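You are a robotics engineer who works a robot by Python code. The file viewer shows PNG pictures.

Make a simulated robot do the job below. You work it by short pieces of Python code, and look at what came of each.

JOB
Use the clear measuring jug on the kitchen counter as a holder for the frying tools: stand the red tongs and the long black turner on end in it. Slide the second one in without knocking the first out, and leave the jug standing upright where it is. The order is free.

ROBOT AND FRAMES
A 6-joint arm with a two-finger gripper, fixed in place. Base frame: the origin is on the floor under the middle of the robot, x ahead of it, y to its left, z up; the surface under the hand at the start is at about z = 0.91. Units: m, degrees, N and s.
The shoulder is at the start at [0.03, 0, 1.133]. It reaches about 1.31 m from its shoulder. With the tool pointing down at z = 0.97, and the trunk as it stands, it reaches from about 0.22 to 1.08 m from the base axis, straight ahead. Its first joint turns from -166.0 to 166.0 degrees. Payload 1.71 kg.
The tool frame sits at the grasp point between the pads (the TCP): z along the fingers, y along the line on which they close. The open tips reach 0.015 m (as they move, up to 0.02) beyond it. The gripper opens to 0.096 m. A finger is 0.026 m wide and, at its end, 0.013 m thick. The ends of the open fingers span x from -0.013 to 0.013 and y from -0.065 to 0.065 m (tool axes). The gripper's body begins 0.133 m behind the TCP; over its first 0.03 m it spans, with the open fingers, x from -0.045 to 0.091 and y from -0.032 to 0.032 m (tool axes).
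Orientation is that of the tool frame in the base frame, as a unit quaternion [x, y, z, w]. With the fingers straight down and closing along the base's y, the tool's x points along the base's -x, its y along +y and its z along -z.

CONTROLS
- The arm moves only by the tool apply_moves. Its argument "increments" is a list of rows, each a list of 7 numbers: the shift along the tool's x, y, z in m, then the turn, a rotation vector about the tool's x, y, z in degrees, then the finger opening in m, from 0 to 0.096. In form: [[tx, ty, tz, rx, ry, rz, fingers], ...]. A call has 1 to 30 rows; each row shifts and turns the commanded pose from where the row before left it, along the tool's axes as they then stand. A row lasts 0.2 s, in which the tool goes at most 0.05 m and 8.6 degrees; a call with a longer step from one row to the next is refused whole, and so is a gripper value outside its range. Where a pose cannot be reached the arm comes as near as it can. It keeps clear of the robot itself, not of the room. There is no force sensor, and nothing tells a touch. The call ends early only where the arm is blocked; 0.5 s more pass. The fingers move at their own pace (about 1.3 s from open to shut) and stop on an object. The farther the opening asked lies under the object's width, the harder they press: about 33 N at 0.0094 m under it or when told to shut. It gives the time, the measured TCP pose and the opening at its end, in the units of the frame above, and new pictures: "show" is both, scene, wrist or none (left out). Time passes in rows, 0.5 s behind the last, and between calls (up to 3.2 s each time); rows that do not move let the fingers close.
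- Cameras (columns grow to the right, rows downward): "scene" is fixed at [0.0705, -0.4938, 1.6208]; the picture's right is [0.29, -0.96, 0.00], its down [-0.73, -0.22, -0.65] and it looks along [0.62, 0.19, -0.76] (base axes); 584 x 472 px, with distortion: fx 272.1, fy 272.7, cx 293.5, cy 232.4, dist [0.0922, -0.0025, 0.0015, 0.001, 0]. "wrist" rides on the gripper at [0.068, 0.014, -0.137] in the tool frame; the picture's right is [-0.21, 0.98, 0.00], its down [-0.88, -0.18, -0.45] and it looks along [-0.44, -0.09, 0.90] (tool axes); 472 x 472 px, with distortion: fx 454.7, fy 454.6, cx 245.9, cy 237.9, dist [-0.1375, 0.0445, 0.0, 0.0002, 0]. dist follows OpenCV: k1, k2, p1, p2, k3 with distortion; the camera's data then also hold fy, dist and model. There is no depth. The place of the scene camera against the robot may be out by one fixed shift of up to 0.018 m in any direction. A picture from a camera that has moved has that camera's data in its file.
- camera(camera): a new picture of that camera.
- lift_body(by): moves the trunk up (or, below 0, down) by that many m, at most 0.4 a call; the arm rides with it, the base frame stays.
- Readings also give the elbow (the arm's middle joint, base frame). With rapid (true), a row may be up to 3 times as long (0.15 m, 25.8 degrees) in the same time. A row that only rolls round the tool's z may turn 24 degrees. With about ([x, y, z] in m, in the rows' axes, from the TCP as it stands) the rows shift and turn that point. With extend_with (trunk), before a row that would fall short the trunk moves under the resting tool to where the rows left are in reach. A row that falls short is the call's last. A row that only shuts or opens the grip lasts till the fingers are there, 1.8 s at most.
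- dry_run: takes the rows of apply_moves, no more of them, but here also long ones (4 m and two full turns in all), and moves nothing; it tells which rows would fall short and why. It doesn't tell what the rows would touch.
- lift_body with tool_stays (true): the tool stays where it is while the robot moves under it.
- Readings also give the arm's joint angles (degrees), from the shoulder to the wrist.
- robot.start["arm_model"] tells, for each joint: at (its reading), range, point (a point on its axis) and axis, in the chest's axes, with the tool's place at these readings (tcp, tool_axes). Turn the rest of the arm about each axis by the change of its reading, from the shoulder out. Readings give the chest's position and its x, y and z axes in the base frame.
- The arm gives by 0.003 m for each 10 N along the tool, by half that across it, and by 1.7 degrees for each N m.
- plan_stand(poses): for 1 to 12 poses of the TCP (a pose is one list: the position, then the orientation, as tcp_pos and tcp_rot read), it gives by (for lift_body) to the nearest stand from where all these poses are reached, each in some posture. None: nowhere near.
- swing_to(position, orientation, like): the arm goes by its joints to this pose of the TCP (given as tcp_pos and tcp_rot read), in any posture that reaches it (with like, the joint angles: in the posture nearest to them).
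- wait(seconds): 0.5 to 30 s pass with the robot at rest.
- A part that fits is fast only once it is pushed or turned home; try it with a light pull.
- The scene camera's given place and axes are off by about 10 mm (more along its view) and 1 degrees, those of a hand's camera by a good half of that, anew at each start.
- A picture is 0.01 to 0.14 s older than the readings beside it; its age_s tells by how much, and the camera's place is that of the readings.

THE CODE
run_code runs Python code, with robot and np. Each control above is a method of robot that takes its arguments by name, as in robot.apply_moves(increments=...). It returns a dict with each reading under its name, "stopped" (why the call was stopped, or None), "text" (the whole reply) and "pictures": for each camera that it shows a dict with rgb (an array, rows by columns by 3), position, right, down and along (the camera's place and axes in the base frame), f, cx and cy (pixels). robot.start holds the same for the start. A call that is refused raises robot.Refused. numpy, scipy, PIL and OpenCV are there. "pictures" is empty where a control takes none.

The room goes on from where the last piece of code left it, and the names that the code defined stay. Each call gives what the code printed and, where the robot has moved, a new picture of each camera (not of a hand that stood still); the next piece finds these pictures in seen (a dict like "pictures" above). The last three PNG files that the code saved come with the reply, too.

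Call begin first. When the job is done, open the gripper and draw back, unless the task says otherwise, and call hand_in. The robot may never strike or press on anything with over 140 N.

Request:
begin()

```text
The code runs in /workdir/runs/start0.
time_s: 0.0
tcp_pos: [0.5785, -0.0798, 1.2877]
tcp_rot: [0.0, 1.0, 0.001, -0.001]
gripper_width: 0.0959
joint angles: [8.7, -2.6, 0.0, 100.3, 0.1, 89.2, -8.7]
elbow: [0.0085, 0.0029, 1.6304]
trunk travel left (down, up): [-0.3, 0.09]
chest position: [0.0179, 0.0, 1.1324]
chest axes: [[0.9999, 0.0, -0.0156], [0.0, 1.0, 0.0], [0.0156, 0.0, 0.9999]]
at 0 s; pictures: scene, wrist
```

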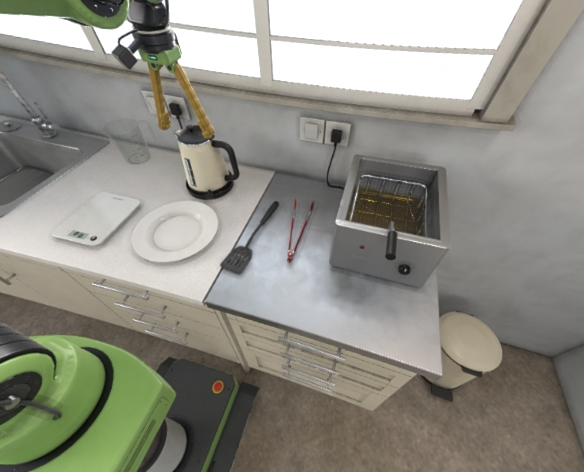

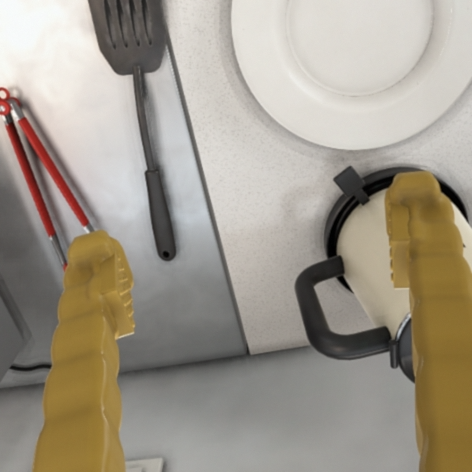

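```python
from PIL import Image
import cv2
for k,v in robot.start.items():
    if k!='pictures': print(k, v)
for k,p in robot.start['pictures'].items():
    print(k,{a:b for a,b in p.items() if a!='rgb'})
im=robot.start['pictures']['scene']['rgb']
Image.fromarray(im).crop((60,60,360,300)).resize((1200,960),Image.LANCZOS).save('s.png')
```

```text
stopped None
text time_s: 0.0
tcp_pos: [0.5785, -0.0798, 1.2877]
tcp_rot: [0.0, 1.0, 0.001, -0.001]
gripper_width: 0.0959
joint angles: [8.7, -2.6, 0.0, 100.3, 0.1, 89.2, -8.7]
elbow: [0.0085, 0.0029, 1.6304]
trunk travel left (down, up): [-0.3, 0.09]
chest position: [0.0179, 0.0, 1.1324]
chest axes: [[0.9999, 0.0, -0.0156], [0.0, 1.0, 0.0], [0.0156, 0.0, 0.9999]]
time_s 0.0
tcp_pos [0.5785, -0.0798, 1.2877]
tcp_rot [0.0, 1.0, 0.001, -0.001]
gripper_width 0.0959
joint angles [8.7, -2.6, 0.0, 100.3, 0.1, 89.2, -8.7]
elbow [0.0085, 0.0029, 1.6304]
trunk travel left (down, up) [-0.3, 0.09]
chest position [0.0179, 0.0, 1.1324]
chest axes [[0.9999, 0.0, -0.0156], [0.0, 1.0, 0.0], [0.0156, 0.0, 0.9999]]
arm_model {'at': [8.69, -2.64, 0.0, 100.3, 0.11, 89.17, -8.69], 'range': [[-164.0, 164.0], [-52.0, 84.0], [0.0, 0.0], [28.0, 167.0], [-164.0, 164.0], [-115.0, 115.0], [-172.0, 172.0]], 'point': [[0.0151, 0.0, -0.1774], [0.0123, 0.0, 0.0006], [0.0031, 0.001, 0.1501], [-0.0182, 0.0035, 0.4989], [0.4312, -0.0651, 0.4235], [0.53, -0.0802, 0.425], [0.532, -0.0802, 0.3601]], 'axis': [[0.0156, 0.0, -0.9999], [0.0, 0.0, 0.0], [0.0, 0.0, 0.0], [0.0, 0.0, 0.0], [0.9884, -0.1511, 0.0154], [0.1511, 0.9885, 0.0043], [0.0301, -0.0003, -0.9996]], 'slides': [False, False, False, False, False, False, False], 'tcp': [0.5376, -0.0803, 0.1731], 'tool_axes': [[-0.9996, 0.0001, -0.0301], [0.0001, 1.0, -0.0003], [0.0301, -0.0003, -0.9996]]}
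scene {'position': array([ 0.0705, -0.4938,  1.6208]), 'right': array([ 0.288 , -0.9576,  0.    ]), 'down': array([-0.7292, -0.2193, -0.6482]), 'along': array([ 0.6207,  0.1867, -0.7615]), 'f': 272.1, 'cx': 293.5, 'cy': 232.4, 'fy': 272.7, 'dist': array([ 0.0922, -0.0025,  0.0015,  0.001 ,  0.    ]), 'model': 'radial', 'age_s': 0.049}
wrist {'position': array([ 0.5108, -0.0653,  1.4274]), 'right': array([0.205 , 0.9787, 0.    ]), 'down': array([ 0.8775, -0.1838,  0.443 ]), 'along': array([ 0.4336, -0.0908, -0.8965]), 'f': 454.7, 'cx': 245.9, 'cy': 237.9, 'fy': 454.6, 'dist': array([-0.1375,  0.0445,  0.    ,  0.0002,  0.    ]), 'model': 'radial', 'age_s': 0.025}
at 0 s; pictures: s.png
```

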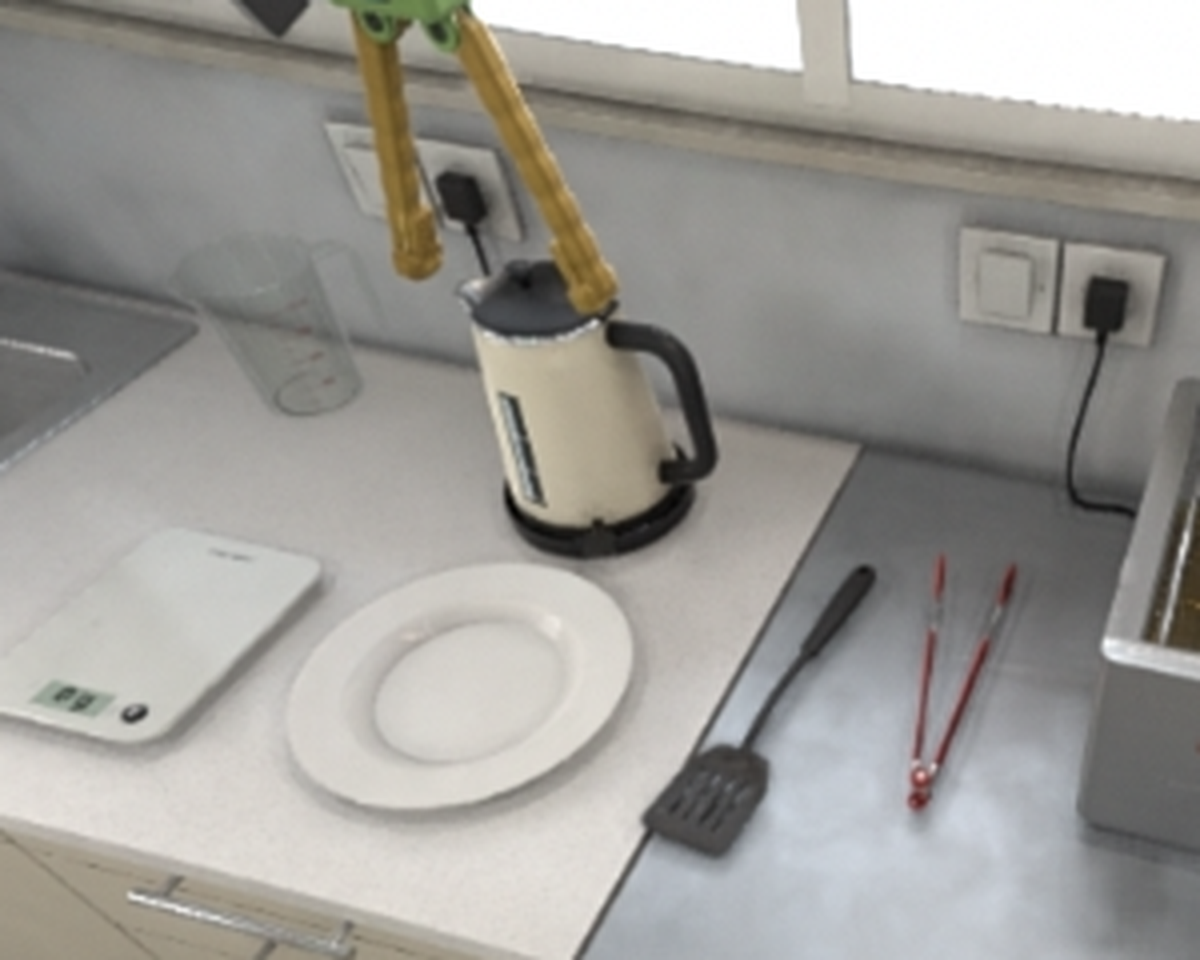

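```python
from scipy.spatial.transform import Rotation as Rot
np.set_printoptions(precision=4,suppress=True)
def Kd(p): return np.array([[p['f'],0,p['cx']],[0,p.get('fy',p['f']),p['cy']],[0,0,1.]]), np.array(p['dist'],float)
def ray(p,uv):
    K,d=Kd(p)
    n=cv2.undistortPointsIter(np.array([[uv]],float),K,d,None,None,(3,100,1e-9))[0,0]
    r=n[0]*np.array(p['right'])+n[1]*np.array(p['down'])+np.array(p['along'])
    return np.array(p['position']), r/np.linalg.norm(r)
def onz(p,uv,z):
    o,r=ray(p,uv); return o+r*(z-o[2])/r[2]
def proj(p,X):
    X=np.atleast_2d(X).astype(float); K,d=Kd(p)
    R=np.array([p['right'],p['down'],p['along']])
    c=(X-np.array(p['position']))@R.T
    return cv2.projectPoints(c,np.zeros(3),np.zeros(3),K,d)[0][:,0]
def tri(*obs):
    A=np.zeros((3,3));b=np.zeros(3);rs=[]
    for p,uv in obs:
        o,r=ray(p,uv);M=np.eye(3)-np.outer(r,r);A+=M;b+=M@o;rs.append((o,M))
    X=np.linalg.solve(A,b)
    return X,[round(float(np.linalg.norm(M@(X-o))),4) for o,M in rs]
S0=robot.start['pictures']['scene'];W0=robot.start['pictures']['wrist']
def sc(u,v): return (60+u/4-0.5,60+v/4-0.5)
for n,uv in dict(jugbase=(318,388),kettle=(600,500),thandle=(866,572),tneck=(748,748),tb1=(645,822),tb2=(720,853),hinge=(918,800),tip1=(940,555),tip2=(1013,567),seam_back=(863,447),wall=(400,355),plate=(465,685)).items():
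    print(n,onz(S0,sc(*uv),0.91))
for n,uv in dict(thandle=(167,256),tneck=(138,72),hinge=(3,95),seam_back=(249,354)).items():
    print(n,onz(W0,uv,0.91))
print(tri((S0,sc(863,447)),(W0,(249,354))))
print(tri((S0,sc(866,572)),(W0,(167,255))))
print(tri((S0,sc(748,748)),(W0,(138,72))))
```

```text
jugbase [0.8695 0.4431 0.91  ]
kettle [0.7932 0.0734 0.91  ]
thandle [ 0.7726 -0.2135  0.91  ]
tneck [ 0.5476 -0.1894  0.91  ]
tb1 [ 0.4587 -0.142   0.91  ]
tb2 [ 0.4493 -0.2088  0.91  ]
hinge [ 0.5384 -0.3382  0.91  ]
tip1 [ 0.8153 -0.2738  0.91  ]
tip2 [ 0.8192 -0.3448  0.91  ]
seam_back [ 0.9515 -0.1484  0.91  ]
wall [0.9512 0.3995 0.91  ]
plate [0.542  0.0657 0.91  ]
thandle [ 0.7657 -0.2235  0.91  ]
tneck [ 0.5376 -0.1921  0.91  ]
hinge [ 0.5245 -0.3534  0.91  ]
seam_back [ 0.948  -0.1522  0.91  ]
(array([ 0.9432, -0.1514,  0.9162]), [0.0004, 0.0004])
(array([ 0.7577, -0.2191,  0.9244]), [0.0005, 0.0005])
(array([ 0.5391, -0.1918,  0.9192]), [0.0027, 0.0027])
at 0 s; pictures: none, as the robot has not moved
```

```python
from scipy.spatial.transform import Slerp
st={'pos':np.array(robot.start['tcp_pos']),'R':Rot.from_quat(robot.start['tcp_rot']),'g':0.096}
def upd(r):
    st['mpos']=np.array(r['tcp_pos']); st['mR']=Rot.from_quat(r['tcp_rot']); st['last']=r
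def rep(r):
    print('t',r['time_s'],'pos',r['tcp_pos'],'rot',r['tcp_rot'],'w',r['gripper_width'],'J',r['joint angles'],'elbow',r['elbow'],'stop',r['stopped'])
def mkrows(p0,R0,p1,R1,g,step=0.03,ang=6.):
    n=max(1,int(np.ceil(max(np.linalg.norm(p1-p0)/step,np.degrees((R0.inv()*R1).magnitude())/ang))))
    sl=Slerp([0,1],Rot.concatenate([R0,R1]));rows=[];pp,RR=p0,R0
    for i in range(1,n+1):
        p=p0+(p1-p0)*i/n;R=sl(i/n)
        rows.append([*RR.inv().apply(p-pp),*np.degrees((RR.inv()*R).as_rotvec()),g]);pp,RR=p,R
    return [[float(x) for x in r] for r in rows]
def run(rows,show=None,quiet=False):
    for i in range(0,len(rows),30):
        kw={'show':show} if (show and i+30>=len(rows)) else {}
        r=robot.apply_moves(increments=rows[i:i+30],**kw);upd(r)
        if r['stopped']: print('STOPPED',r['text']);break
    if not quiet: rep(r)
    return r
def go(p=None,R=None,g=None,step=0.03,ang=6.,show=None,quiet=False):
    p=st['pos'] if p is None else np.array(p,float);R=st['R'] if R is None else R;g=st['g'] if g is None else g
    r=run(mkrows(st['pos'],st['R'],p,R,g,step,ang),show,quiet)
    if r['stopped']:
        st['pos'],st['R']=st['mpos'],st['mR']
    else: st['pos'],st['R']=p,R
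    st['g']=g
    e=np.linalg.norm(st['mpos']-p); ea=np.degrees((st['mR'].inv()*R).magnitude())
    if e>0.003 or ea>1: print('  err',st['mpos']-p,ea)
    return r
def frame(z,y):
    z=np.array(z,float);z/=np.linalg.norm(z);y=np.array(y,float);y-=z*(y@z);y/=np.linalg.norm(y)
    return Rot.from_matrix(np.array([np.cross(y,z),y,z]).T)
def down(yaw): return Rot.from_euler('z',yaw,degrees=True)*Rot.from_quat([0,1,0,0])
def cam(n='wrist'): return robot.camera(camera=n)['pictures'][n]
def save(p,name,box=None,s=2):
    im=Image.fromarray(p['rgb'] if isinstance(p,dict) else p)
    if box: im=im.crop(box)
    im.resize((int(im.width*s),int(im.height*s)),Image.LANCZOS).save(name)
go([0.48,-0.27,1.27],down(12))
W1=cam(); save(W1,'w1.png')
```

```text
t 1.6 pos [0.5598, -0.111, 1.285] rot [-0.016, 1.0, -0.001, -0.002] w 0.0959 J [12.4, -3.9, 0.0, 100.6, 0.1, 89.3, -14.1] elbow [-0.0025, 0.0089, 1.6287] stop None
  err [0.0798 0.159  0.015 ] 10.1699106478817
at 2 s; pictures: scene, wrist, w1.png
```

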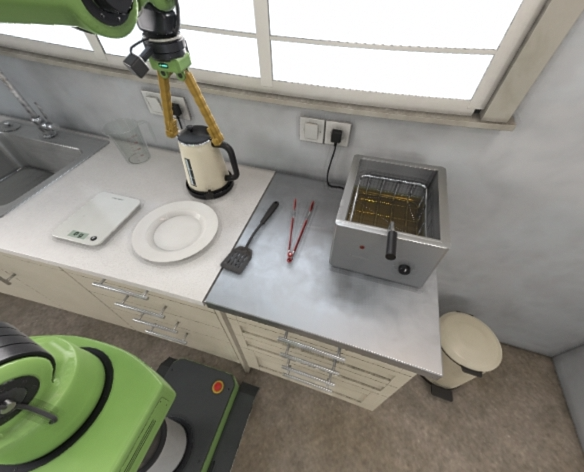

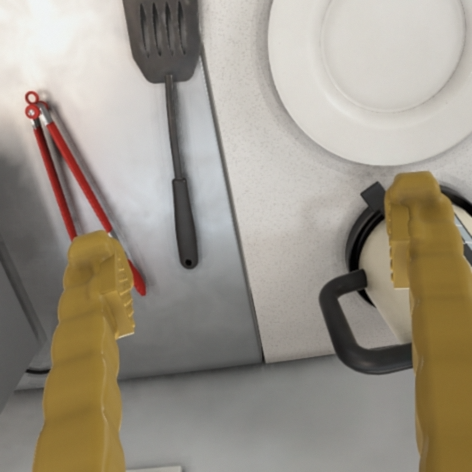

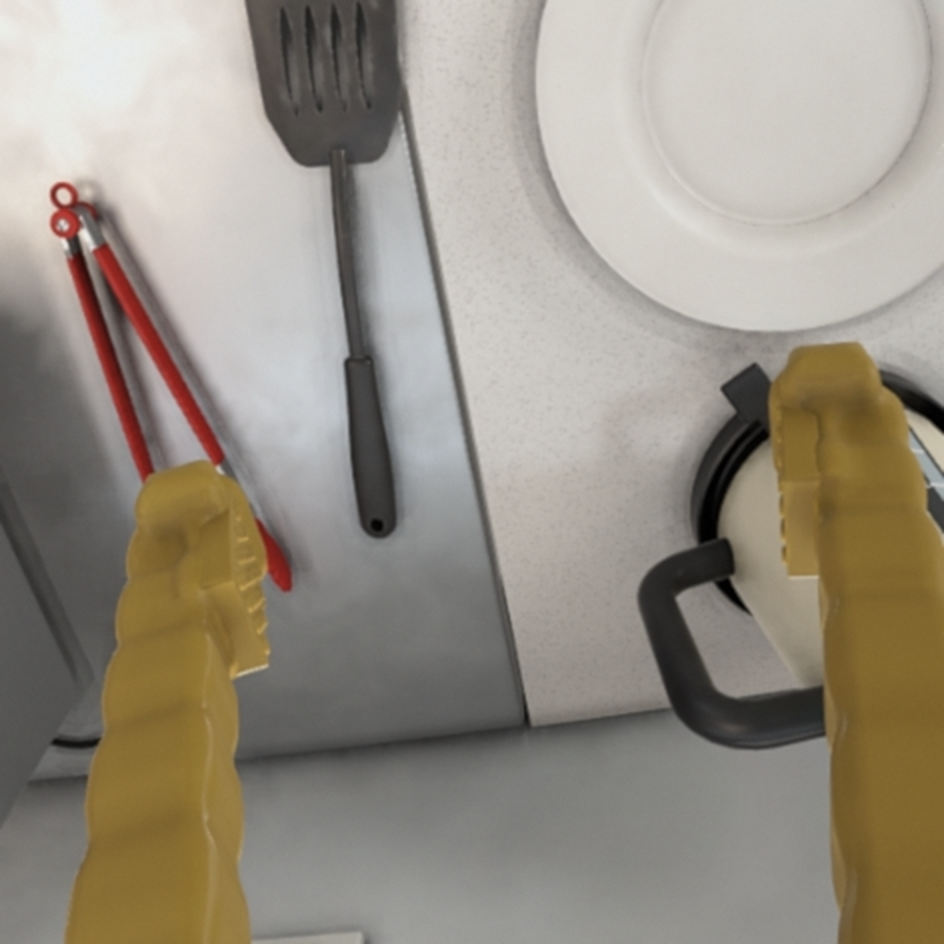

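```python
print(st['last']['text'])
print(mkrows(np.array(robot.start['tcp_pos']),Rot.from_quat(robot.start['tcp_rot']),np.array([0.48,-0.27,1.27]),down(12),0.096))
print({k:v for k,v in st['last'].items() if k not in('text','pictures')})
```

```text
time_s: 1.6
tcp_pos: [0.5598, -0.111, 1.285]
tcp_rot: [-0.016, 1.0, -0.001, -0.002]
gripper_width: 0.0959
joint angles: [12.4, -3.9, 0.0, 100.6, 0.1, 89.3, -14.1]
elbow: [-0.0025, 0.0089, 1.6287]
out of reach, approached as far as the arm can: row 2 (row 2: the arm would meet the robot's body; short by 0.017 m and 1.0 degrees)
joints allow a turn about the tool's z of: [180.0, -150.0]
trunk travel left (down, up): [-0.3, 0.09]
chest position: [0.0179, 0.0, 1.1324]
chest axes: [[0.9999, 0.0, -0.0156], [0.0, 1.0, 0.0], [0.0156, 0.0, 0.9999]]
[[0.012308097933804083, -0.023779402066195877, 0.0021895661958675596, 0.01577153615158423, -0.012771538154510728, -1.4999989985367448, 0.096], [0.012926832556949158, -0.02344845569413325, 0.0021932539991692075, 0.01577153615158424, -0.01277153815451074, -1.4999989985367443, 0.096], [0.013536692778493894, -0.023101425161628126, 0.0021967115473743924, 0.01577153615158422, -0.012771538154510743, -1.499998998536745, 0.096], [0.014137260554760762, -0.022738548349288144, 0.0021999364704210537, 0.015771536151584217, -0.012771538154510742, -1.4999989985367441, 0.096], [0.01472812421180746, -0.02236007399994283, 0.0022029265577070975, 0.015771536151584244, -0.01277153815451073, -1.4999989985367461, 0.096], [0.015308878727618448, -0.0219662615481367, 0.0022056797596037014, 0.015771536151584213, -0.012771538154510745, -1.4999989985367463, 0.096], [0.015879126009737263, -0.021557380942293723, 0.002208194188860297, 0.015771536151584248, -0.012771538154510735, -1.4999989985367461, 0.096], [0.016438475168149506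, -0.02113371245967435, 0.0022104681219002175, 0.015771536151584265, -0.012771538154510743, -1.49999899853674, 0.096]]
{'stopped': None, 'time_s': 1.6, 'tcp_pos': [0.5598, -0.111, 1.285], 'tcp_rot': [-0.016, 1.0, -0.001, -0.002], 'gripper_width': 0.0959, 'joint angles': [12.4, -3.9, 0.0, 100.6, 0.1, 89.3, -14.1], 'elbow': [-0.0025, 0.0089, 1.6287], 'out of reach, approached as far as the arm can': "row 2 (row 2: the arm would meet the robot's body; short by 0.017 m and 1.0 degrees)", "joints allow a turn about the tool's z of": [180.0, -150.0], 'trunk travel left (down, up)': [-0.3, 0.09], 'chest position': [0.0179, 0.0, 1.1324], 'chest axes': [[0.9999, 0.0, -0.0156], [0.0, 1.0, 0.0], [0.0156, 0.0, 0.9999]]}
at 2 s; pictures: none, as the robot has not moved
```

```python
def short(r): return r['stopped'] or any(('out of reach' in k) or ('block' in k) for k in r)
def run(rows,show=None,quiet=False):
    for i in range(0,len(rows),30):
        kw={'show':show} if (show and i+30>=len(rows)) else {}
        r=robot.apply_moves(increments=rows[i:i+30],**kw);upd(r)
        if short(r): print('SHORT',r['text']);break
    if not quiet: rep(r)
    return r
def sync():
    st['pos'],st['R']=st['mpos'].copy(),st['mR']
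def go(p=None,R=None,g=None,step=0.03,ang=6.,show=None,quiet=False):
    p=st['pos'] if p is None else np.array(p,float);R=st['R'] if R is None else R;g=st['g'] if g is None else g
    r=run(mkrows(st['pos'],st['R'],p,R,g,step,ang),show,quiet)
    st['g']=g
    e=np.linalg.norm(st['mpos']-p); ea=np.degrees((st['mR'].inv()*R).magnitude())
    if e>0.003 or ea>1: print('  err',st['mpos']-p,ea)
    if short(r):
        sync(); raise RuntimeError('short')
    st['pos'],st['R']=p,R
    return r
sync()
def dry(*poses,g=None,full=False):
    p0,R0=st['pos'],st['R'];rows=[]
    for p,R in poses:
        p=np.array(p,float)
        rows.append([float(x) for x in [*R0.inv().apply(p-p0),*np.degrees((R0.inv()*R).as_rotvec()),st['g']]]);p0,R0=p,R
    r=robot.dry_run(increments=rows);print(r['text']);return r
for p in [(0.48,-0.27,1.27),(0.6,-0.27,1.2),(0.55,-0.27,1.1),(0.6,-0.3,0.93),(0.7,0.4,1.3)]:
    print(p);dry((p,down(0)))
```

```text
(0.48, -0.27, 1.27)
would fall short: row 1 (row 1: the arm would meet the robot's body; short by 0.173 m and 1.0 degrees; another posture of the arm reaches the last pose; with extend_with the robot looks for a place from which the rows are in reach)
(0.6, -0.27, 1.2)
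every row is in reach
(0.55, -0.27, 1.1)
every row is in reach
(0.6, -0.3, 0.93)
every row is in reach
(0.7, 0.4, 1.3)
every row is in reach
at 2 s; pictures: scene, wrist
```

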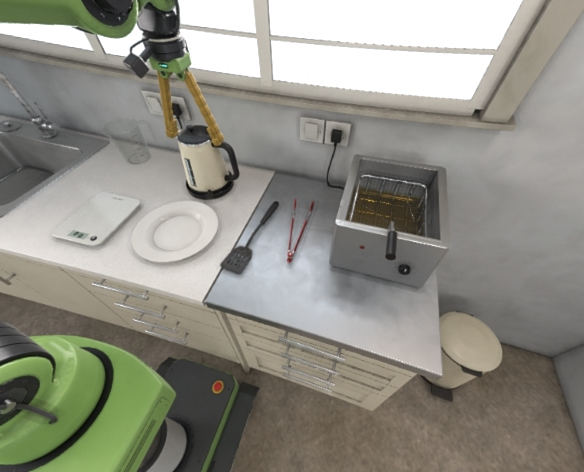

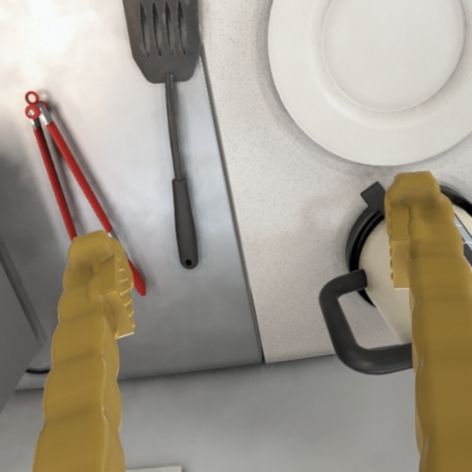

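```python
go([0.6,-0.27,1.2],down(12))
W2=cam(); save(W2,'w2.png')
go([0.55,-0.27,1.1],down(12))
W3=cam(); save(W3,'w3.png')
```

```text
t 3.5 pos [0.5981, -0.2728, 1.2003] rot [-0.105, 0.994, 0.002, 0.001] w 0.0959 J [26.7, 9.2, 0.0, 110.9, 0.7, 89.2, -38.8] elbow [0.1011, -0.0353, 1.6252] stop None
  err [-0.0019 -0.0028  0.0003] 0.26328639363348494
t 4.9 pos [0.5492, -0.2728, 1.0992] rot [-0.105, 0.994, 0.0, 0.003] w 0.0959 J [28.8, 10.3, 0.0, 125.1, 0.7, 89.0, -40.8] elbow [0.1088, -0.0424, 1.6247] stop None
  err [-0.0008 -0.0028 -0.0008] 0.3491324934083855
at 5 s; pictures: scene, wrist, w2.png, w3.png
```

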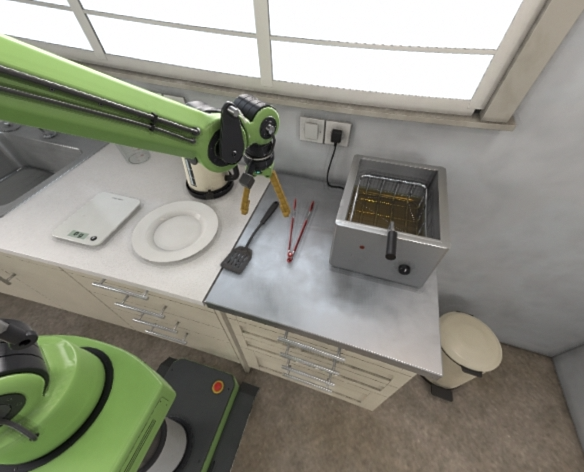

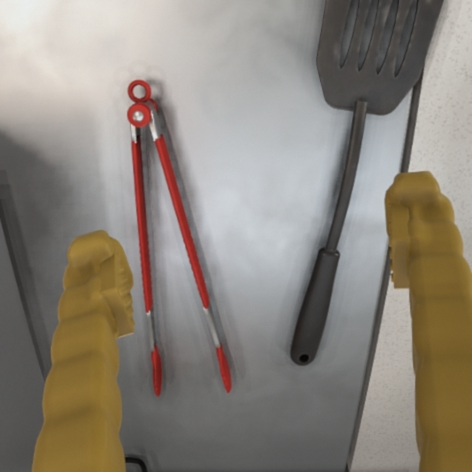

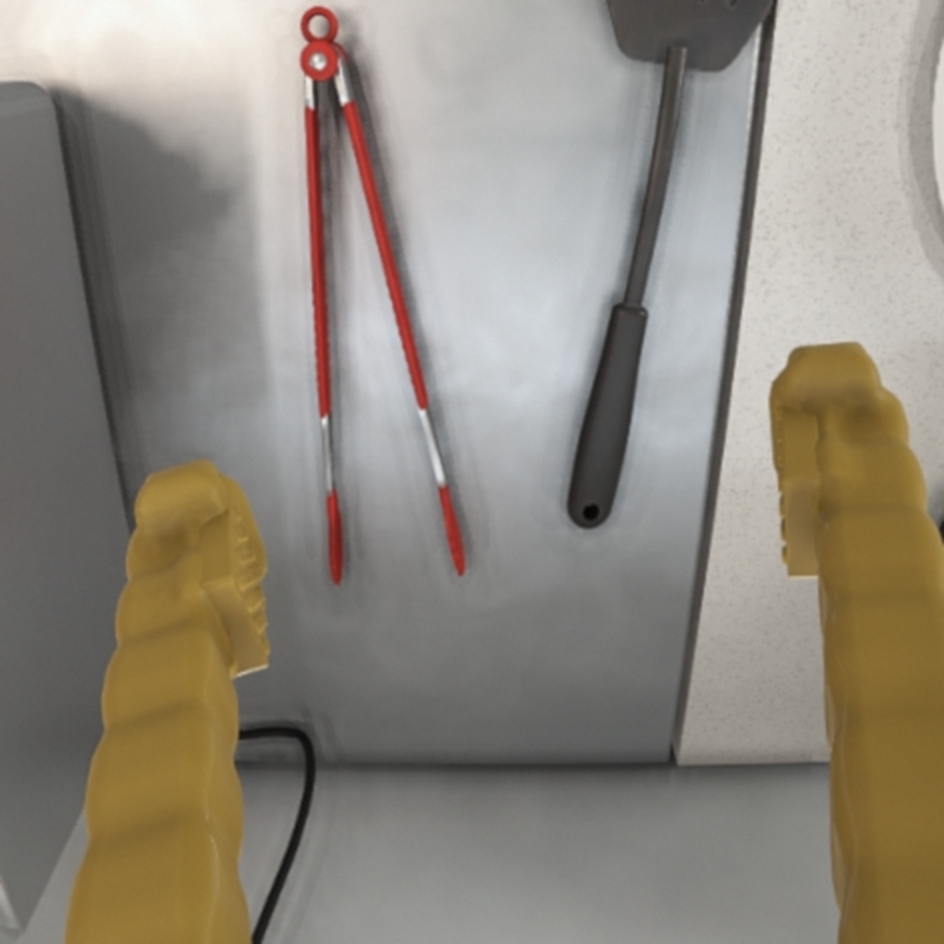

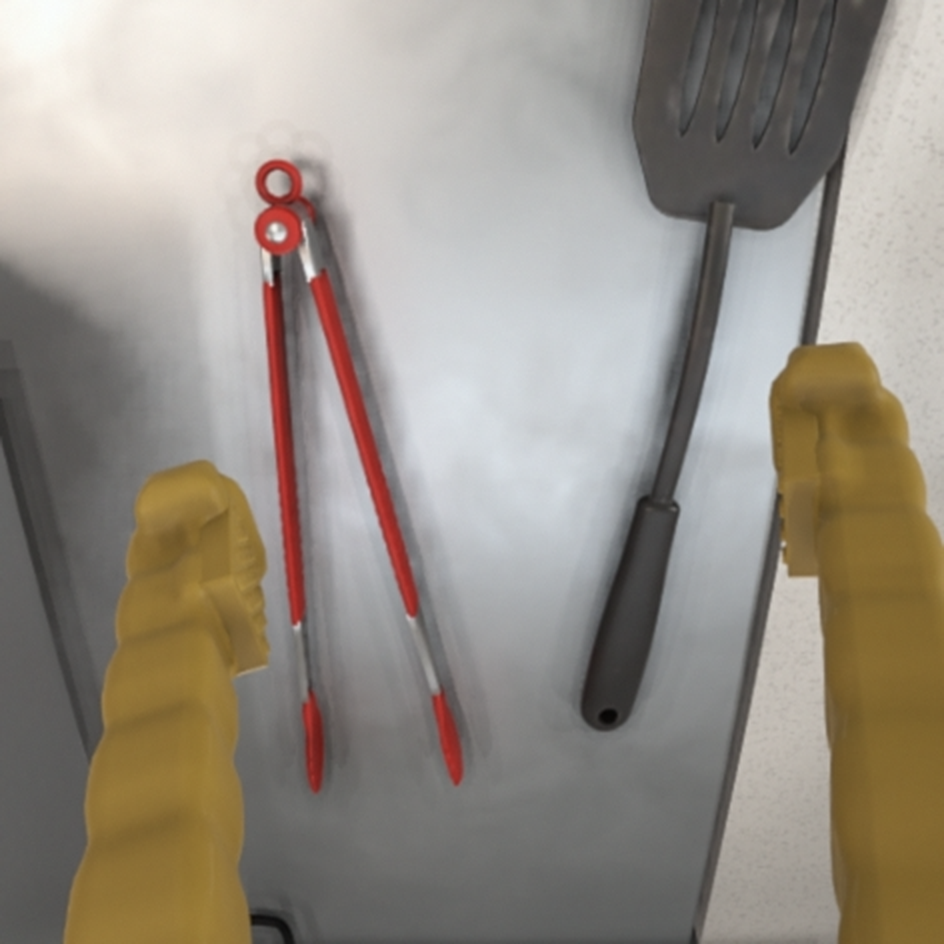

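```python
def h(u,v,s=2,o=(0,0)): return (o[0]+(u+0.5)/s-0.5,o[1]+(v+0.5)/s-0.5)
F=dict(ring=[(W1,h(63,195)),(W2,h(319,24)),(W3,h(278,182))],
 pivot=[(W1,h(63,224)),(W2,h(318,61)),(W3,h(275,232))],
 tipA=[(W2,h(336,584)),(W3,h(316,792))],
 tipB=[(W1,h(288,590)),(W2,h(462,575)),(W3,h(458,784))],
 redA=[(W2,h(324,416)),(W3,h(296,623))],
 redB=[(W1,h(219,463)),(W2,h(423,408)),(W3,h(412,615))],
 hole=[(W1,h(377,525)),(W2,h(590,511)),(W3,h(607,716))],
 hstart=[(W1,h(358,360)),(W2,h(631,308)),(W3,h(660,502))],
 neck=[(W1,h(338,151)),(W2,h(678,47)),(W3,h(722,204))],
 seam=[(W1,h(527,726)),(W2,h(675,764)),(W0,(249,354))])
for k,o in F.items(): print(k,*tri(*o))
sync()
go([0.56,-0.25,1.25],down(0))
go([0.62,0.0,1.32],down(0))
go([0.66,0.40,1.28],down(12))
W4=cam(); save(W4,'w4.png')
```

```text
ring [ 0.5235 -0.344   0.928 ] [0.0013, 0.0002, 0.0011]
pivot [ 0.5377 -0.3432  0.9409] [0.0015, 0.0004, 0.0011]
tipA [ 0.7951 -0.3541  0.9345] [0.0001, 0.0001]
tipB [ 0.7898 -0.2873  0.9328] [0.0012, 0.0005, 0.0011]
redA [ 0.6983 -0.3527  0.935 ] [0.0002, 0.0002]
redB [ 0.695  -0.3047  0.9315] [0.0017, 0.0005, 0.0012]
hole [ 0.7564 -0.2204  0.9241] [0.0006, 0.0002, 0.0008]
hstart [ 0.6481 -0.2062  0.9226] [0.0004, 0.0001, 0.0005]
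neck [ 0.5327 -0.1913  0.9136] [0.0011, 0.0004, 0.0015]
seam [ 0.9488 -0.1533  0.9099] [0.001, 0.0005, 0.0011]
t 6.5 pos [0.5624, -0.2492, 1.2507] rot [-0.001, 1.0, -0.001, 0.0] w 0.0959 J [26.1, 2.6, 0.0, 105.1, 0.3, 89.2, -26.2] elbow [0.0515, -0.0113, 1.6326] stop None
t 8.8 pos [0.6261, 0.0009, 1.319] rot [-0.001, 1.0, -0.003, -0.001] w 0.0959 J [-0.2, 1.5, 0.0, 96.4, -0.3, 89.2, 0.1] elbow [0.0411, 0.0017, 1.6332] stop None
  err [ 0.0061  0.0009 -0.001 ] 0.38005581189776244
t 12.0 pos [0.6621, 0.399, 1.2793] rot [-0.104, 0.995, -0.001, -0.002] w 0.0959 J [-33.4, 20.2, 0.0, 97.5, -0.5, 89.6, 21.5] elbow [0.1723, 0.0932, 1.602] stop None
at 12 s; pictures: scene, wrist, w4.png
```

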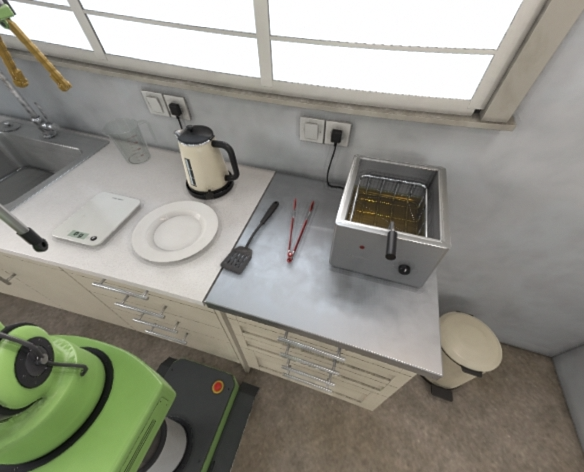

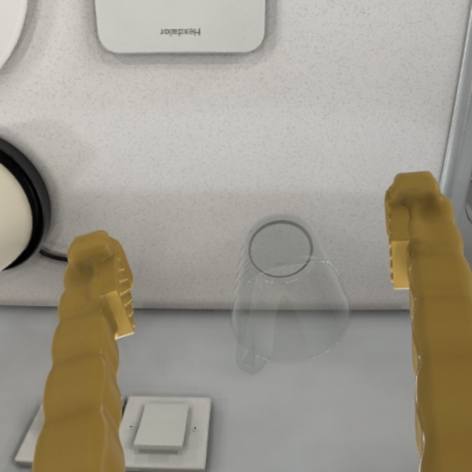

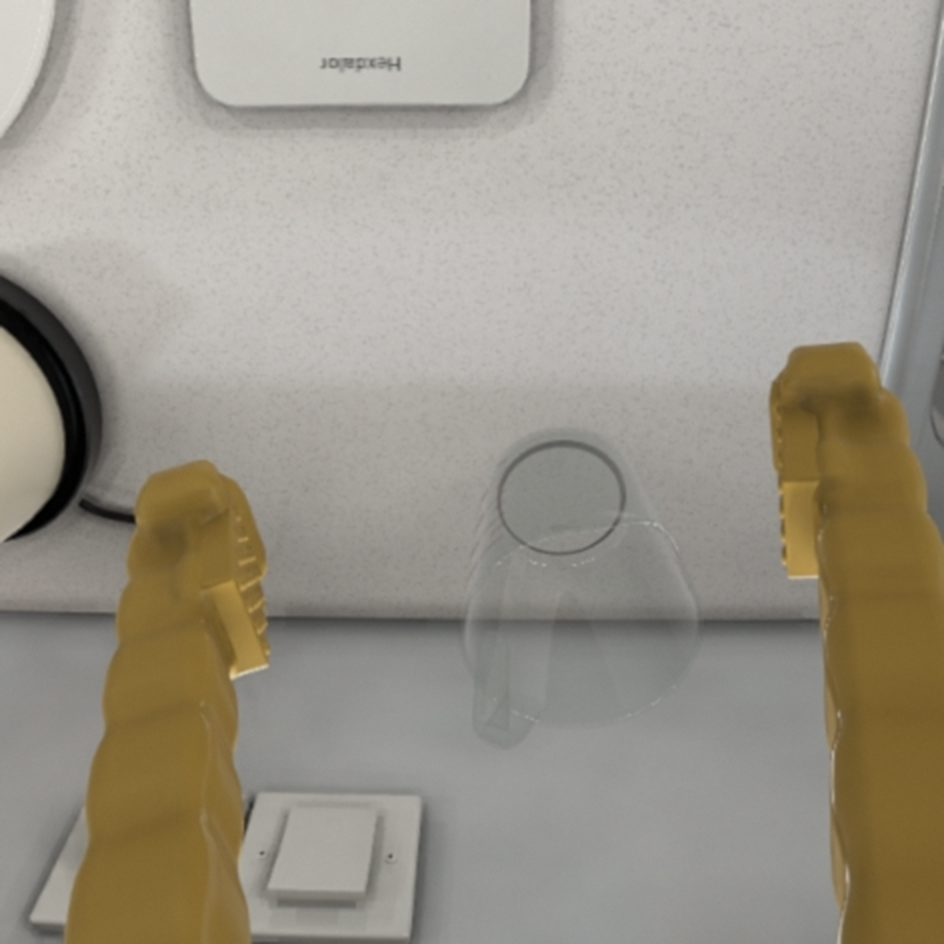

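```python
def pitched(yaw,pitch): # fingers swing forward (+x) by pitch
    return Rot.from_euler('z',yaw,degrees=True)*Rot.from_euler('y',-pitch,degrees=True)*Rot.from_quat([0,1,0,0])
go([0.78,0.42,1.24],pitched(12,-10))
W5=cam(); save(W5,'w5.png')
go([0.68,0.42,1.2],pitched(12,35))
W6=cam(); save(W6,'w6.png')
go([0.70,0.30,1.25],pitched(35,35))
W7=cam(); save(W7,'w7.png')
```

```text
t 13.5 pos [0.7801, 0.42, 1.2386] rot [-0.104, 0.99, -0.009, -0.091] w 0.0959 J [-29.1, 40.2, 0.0, 91.6, 2.7, 99.2, 17.4] elbow [0.3129, 0.1564, 1.5121] stop None
t 15.6 pos [0.6799, 0.4223, 1.2002] rot [-0.1, 0.949, 0.031, 0.299] w 0.0959 J [-38.8, 12.9, 0.0, 116.2, -18.1, 58.6, 31.9] elbow [0.1151, 0.0678, 1.619] stop None
t 17.2 pos [0.7048, 0.3012, 1.2525] rot [-0.287, 0.91, 0.093, 0.284] w 0.0959 J [-22.1, 5.2, 0.0, 110.5, 8.9, 55.5, -15.7] elbow [0.0718, 0.0154, 1.6291] stop None
  err [0.0048 0.0012 0.0025] 0.43820686249492913
at 17 s; pictures: scene, wrist, w5.png, w6.png, w7.png
```

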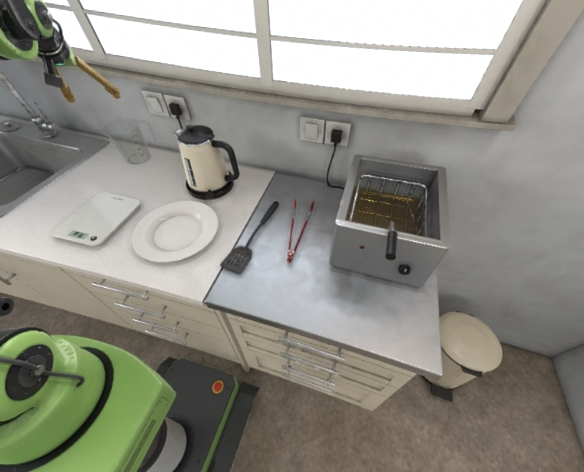

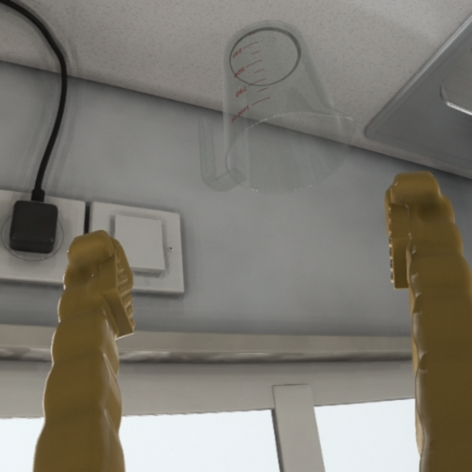

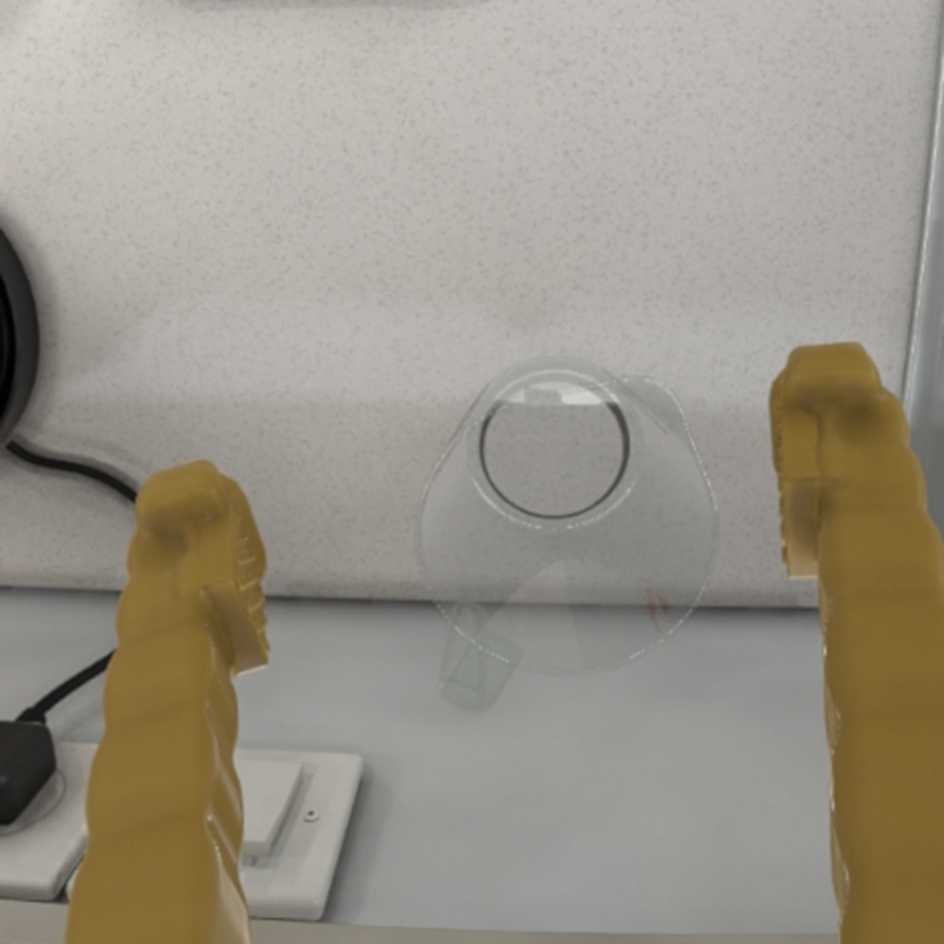

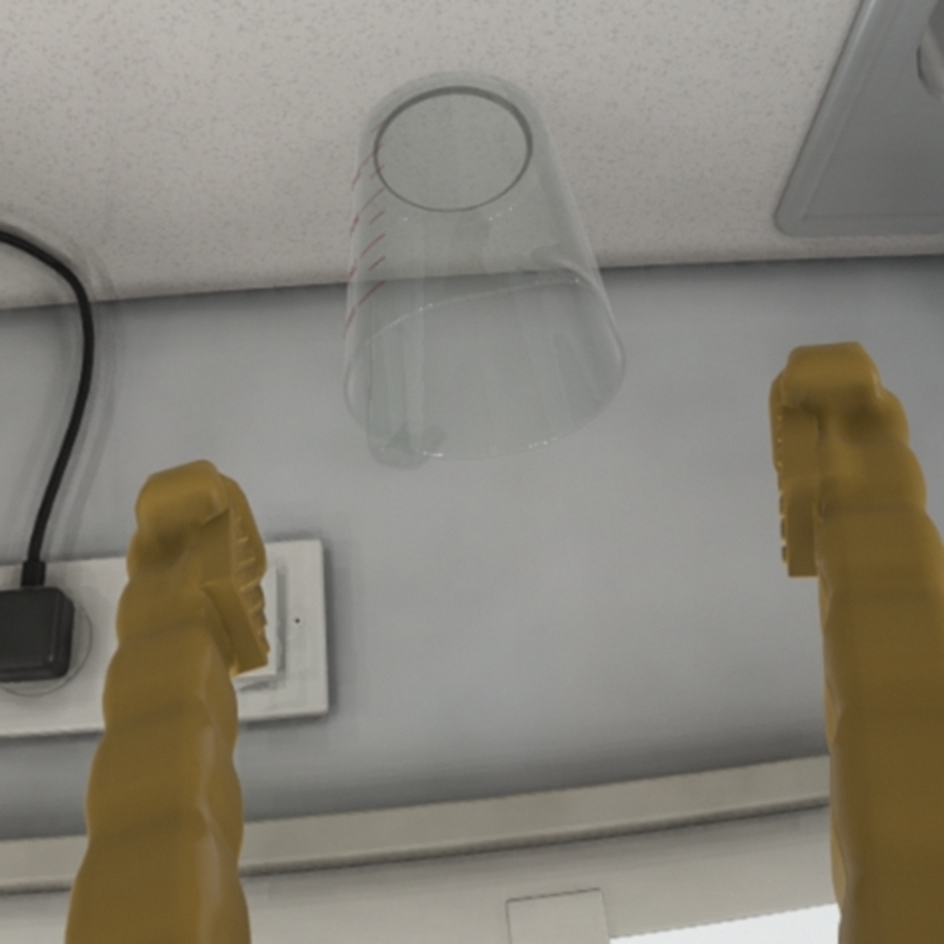

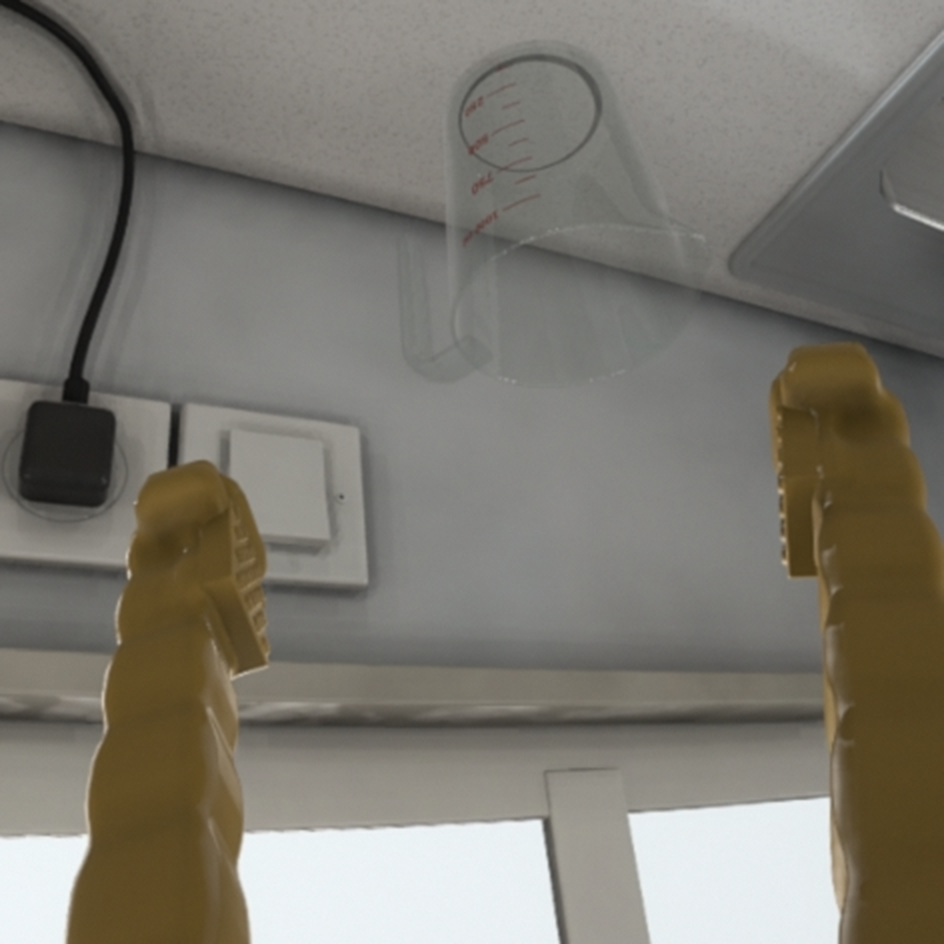

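```python
from scipy.optimize import least_squares
def fitcircle(obs,x0):
    def res(x):
        return [np.linalg.norm(onz(p,h(*uv),x[2])[:2]-x[:2])-x[3] for p,uvs in obs for uv in uvs]
    s=least_squares(res,x0);return s.x,np.round(s.fun,4)
print(fitcircle([(W4,[(498,498),(625,498),(562,441),(562,554)]),(W5,[(481,447),(628,447),(555,518)]),(W6,[(376,152),(531,146),(455,90),(452,210)]),(W7,[(460,118),(600,105),(535,58),(525,170)])],[0.86,0.44,0.91,0.035]))
print(fitcircle([(W4,[(465,630),(699,625),(580,726),(650,705),(505,560)]),(W5,[(419,530),(718,525),(570,673),(660,640),(460,632),(445,452)]),(W6,[(345,390),(625,362),(470,457),(550,440),(400,317)]),(W7,[(452,330),(550,386),(610,376),(500,378),(530,238),(490,260)])],[0.86,0.44,1.08,0.055]))
print('spout',tri((W4,h(655,524)),(W5,h(660,381)),(W6,h(580,280)),(W7,h(705,240))))
print('handle',tri((W4,h(500,745)),(W5,h(472,708)),(W6,h(398,465)),(W7,h(430,378))))
print('mullion',tri((W6,h(507,900)),(W7,h(545,771))),tri((W6,h(600,889)),(W7,h(621,769))))
print('switch corner',tri((W6,h(328,712)),(W7,h(368,586)),(W5,h(322,918))))
def online(p,uv,x):
    o,r=ray(p,uv);return o+r*(x-o[0])/r[0]
for x in (0.88,0.9,0.92,0.94):
    print(x,[online(p,uv,x) for p,uv in [(W6,h(500,797)),(W7,h(500,665)),(W5,h(500,924)),(S0,(300,108))]])
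```

```text
(array([0.8562, 0.4435, 0.916 , 0.0392]), array([ 0.0013, -0.0006,  0.0007,  0.0002,  0.0005, -0.0003,  0.0017,
       -0.0006,  0.0001, -0.0004, -0.0014, -0.0008,  0.0012, -0.0012,
       -0.0005]))
(array([0.8564, 0.4439, 1.0587, 0.0577]), array([-0.0005, -0.0014, -0.0008, -0.0013, -0.    , -0.0004,  0.0002,
        0.0009,  0.    ,  0.0008, -0.0003,  0.0007,  0.0006, -0.0008,
       -0.0011,  0.0015, -0.0001,  0.0011,  0.0019,  0.0002, -0.0006,
       -0.0006]))
spout (array([0.7946, 0.4756, 1.0583]), [0.0017, 0.0009, 0.0005, 0.0008])
handle (array([0.9394, 0.4049, 1.045 ]), [0.0011, 0.0014, 0.0011, 0.0009])
mullion (array([0.9271, 0.4324, 1.2529]), [0.0011, 0.0011]) (array([0.9242, 0.469 , 1.2538]), [0.0014, 0.0014])
switch corner (array([0.9461, 0.3653, 1.1646]), [0.0014, 0.001, 0.0008])
0.88 [array([0.88  , 0.431 , 1.2198]), array([0.88  , 0.3929, 1.2238]), array([0.88  , 0.423 , 1.2358]), array([ 0.88  , -0.2709,  1.2217])]
0.9 [array([0.9   , 0.4324, 1.2164]), array([0.9   , 0.4036, 1.2167]), array([0.9   , 0.4225, 1.2145]), array([ 0.9   , -0.2654,  1.2119])]
0.92 [array([0.92  , 0.4337, 1.2131]), array([0.92  , 0.4143, 1.2095]), array([0.92  , 0.4221, 1.1932]), array([ 0.92  , -0.2599,  1.202 ])]
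0.94 [array([0.94  , 0.4351, 1.2098]), array([0.94  , 0.425 , 1.2024]), array([0.94  , 0.4216, 1.1718]), array([ 0.94  , -0.2544,  1.1922])]
at 17 s; pictures: none, as the robot has not moved
```

```python
JC=np.array([0.8563,0.4437]); 
go([0.66,0.25,1.28],down(0))
go([0.62,-0.2,1.25],down(-7.4))
go([0.58,-0.2,1.03],down(-7.4))
T0=cam(); save(T0,'t0.png')
def rolled(yaw,roll): return Rot.from_euler('z',yaw,degrees=True)*Rot.from_euler('x',roll,degrees=True)*Rot.from_quat([0,1,0,0])
go([0.56,-0.15,1.03],rolled(-7.4,-30))
T1=cam(); save(T1,'t1.png')
go([0.56,-0.2,1.05],rolled(-7.4,0))
go([0.56,-0.25,1.03],rolled(-7.4,22))
T2=cam(); save(T2,'t2.png')
```

```text
t 19.4 pos [0.6604, 0.2513, 1.2793] rot [-0.001, 1.0, 0.001, -0.002] w 0.0959 J [-22.4, 12.0, 0.0, 99.8, 0.0, 89.4, 22.4] elbow [0.1281, 0.0394, 1.6195] stop None
t 23.1 pos [0.6247, -0.199, 1.2502] rot [0.061, 0.998, 0.0, -0.001] w 0.0959 J [19.2, 6.8, 0.0, 104.5, 0.2, 89.3, -12.2] elbow [0.0831, -0.0174, 1.6266] stop None
  err [0.0047 0.001  0.0002] 0.4205277681381007
t 25.2 pos [0.5799, -0.199, 1.0292] rot [0.066, 0.998, 0.0, -0.003] w 0.0959 J [20.5, 16.0, 0.0, 134.3, 0.2, 89.3, -13.0] elbow [0.1602, -0.0463, 1.6117] stop None
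t 26.7 pos [0.562, -0.1483, 1.0304] rot [0.06, 0.964, -0.26, -0.016] w 0.0959 J [2.4, 15.8, 0.0, 140.6, -30.1, 91.5, 4.6] elbow [0.1644, -0.0048, 1.6139] stop None
t 28.1 pos [0.5614, -0.1965, 1.0527] rot [0.064, 0.998, -0.001, 0.0] w 0.0959 J [21.2, 12.2, 0.0, 132.0, 0.3, 89.2, -13.9] elbow [0.1255, -0.0363, 1.6198] stop None
  err [0.0014 0.0035 0.0027] 0.13004285807350272
t 29.4 pos [0.5599, -0.2483, 1.0307] rot [0.061, 0.98, 0.191, 0.011] w 0.0959 J [34.3, 21.2, 0.0, 135.0, 20.2, 99.2, -25.6] elbow [0.1797, -0.1025, 1.599] stop None
at 29 s; pictures: scene, wrist, t0.png, t1.png, t2.png
```

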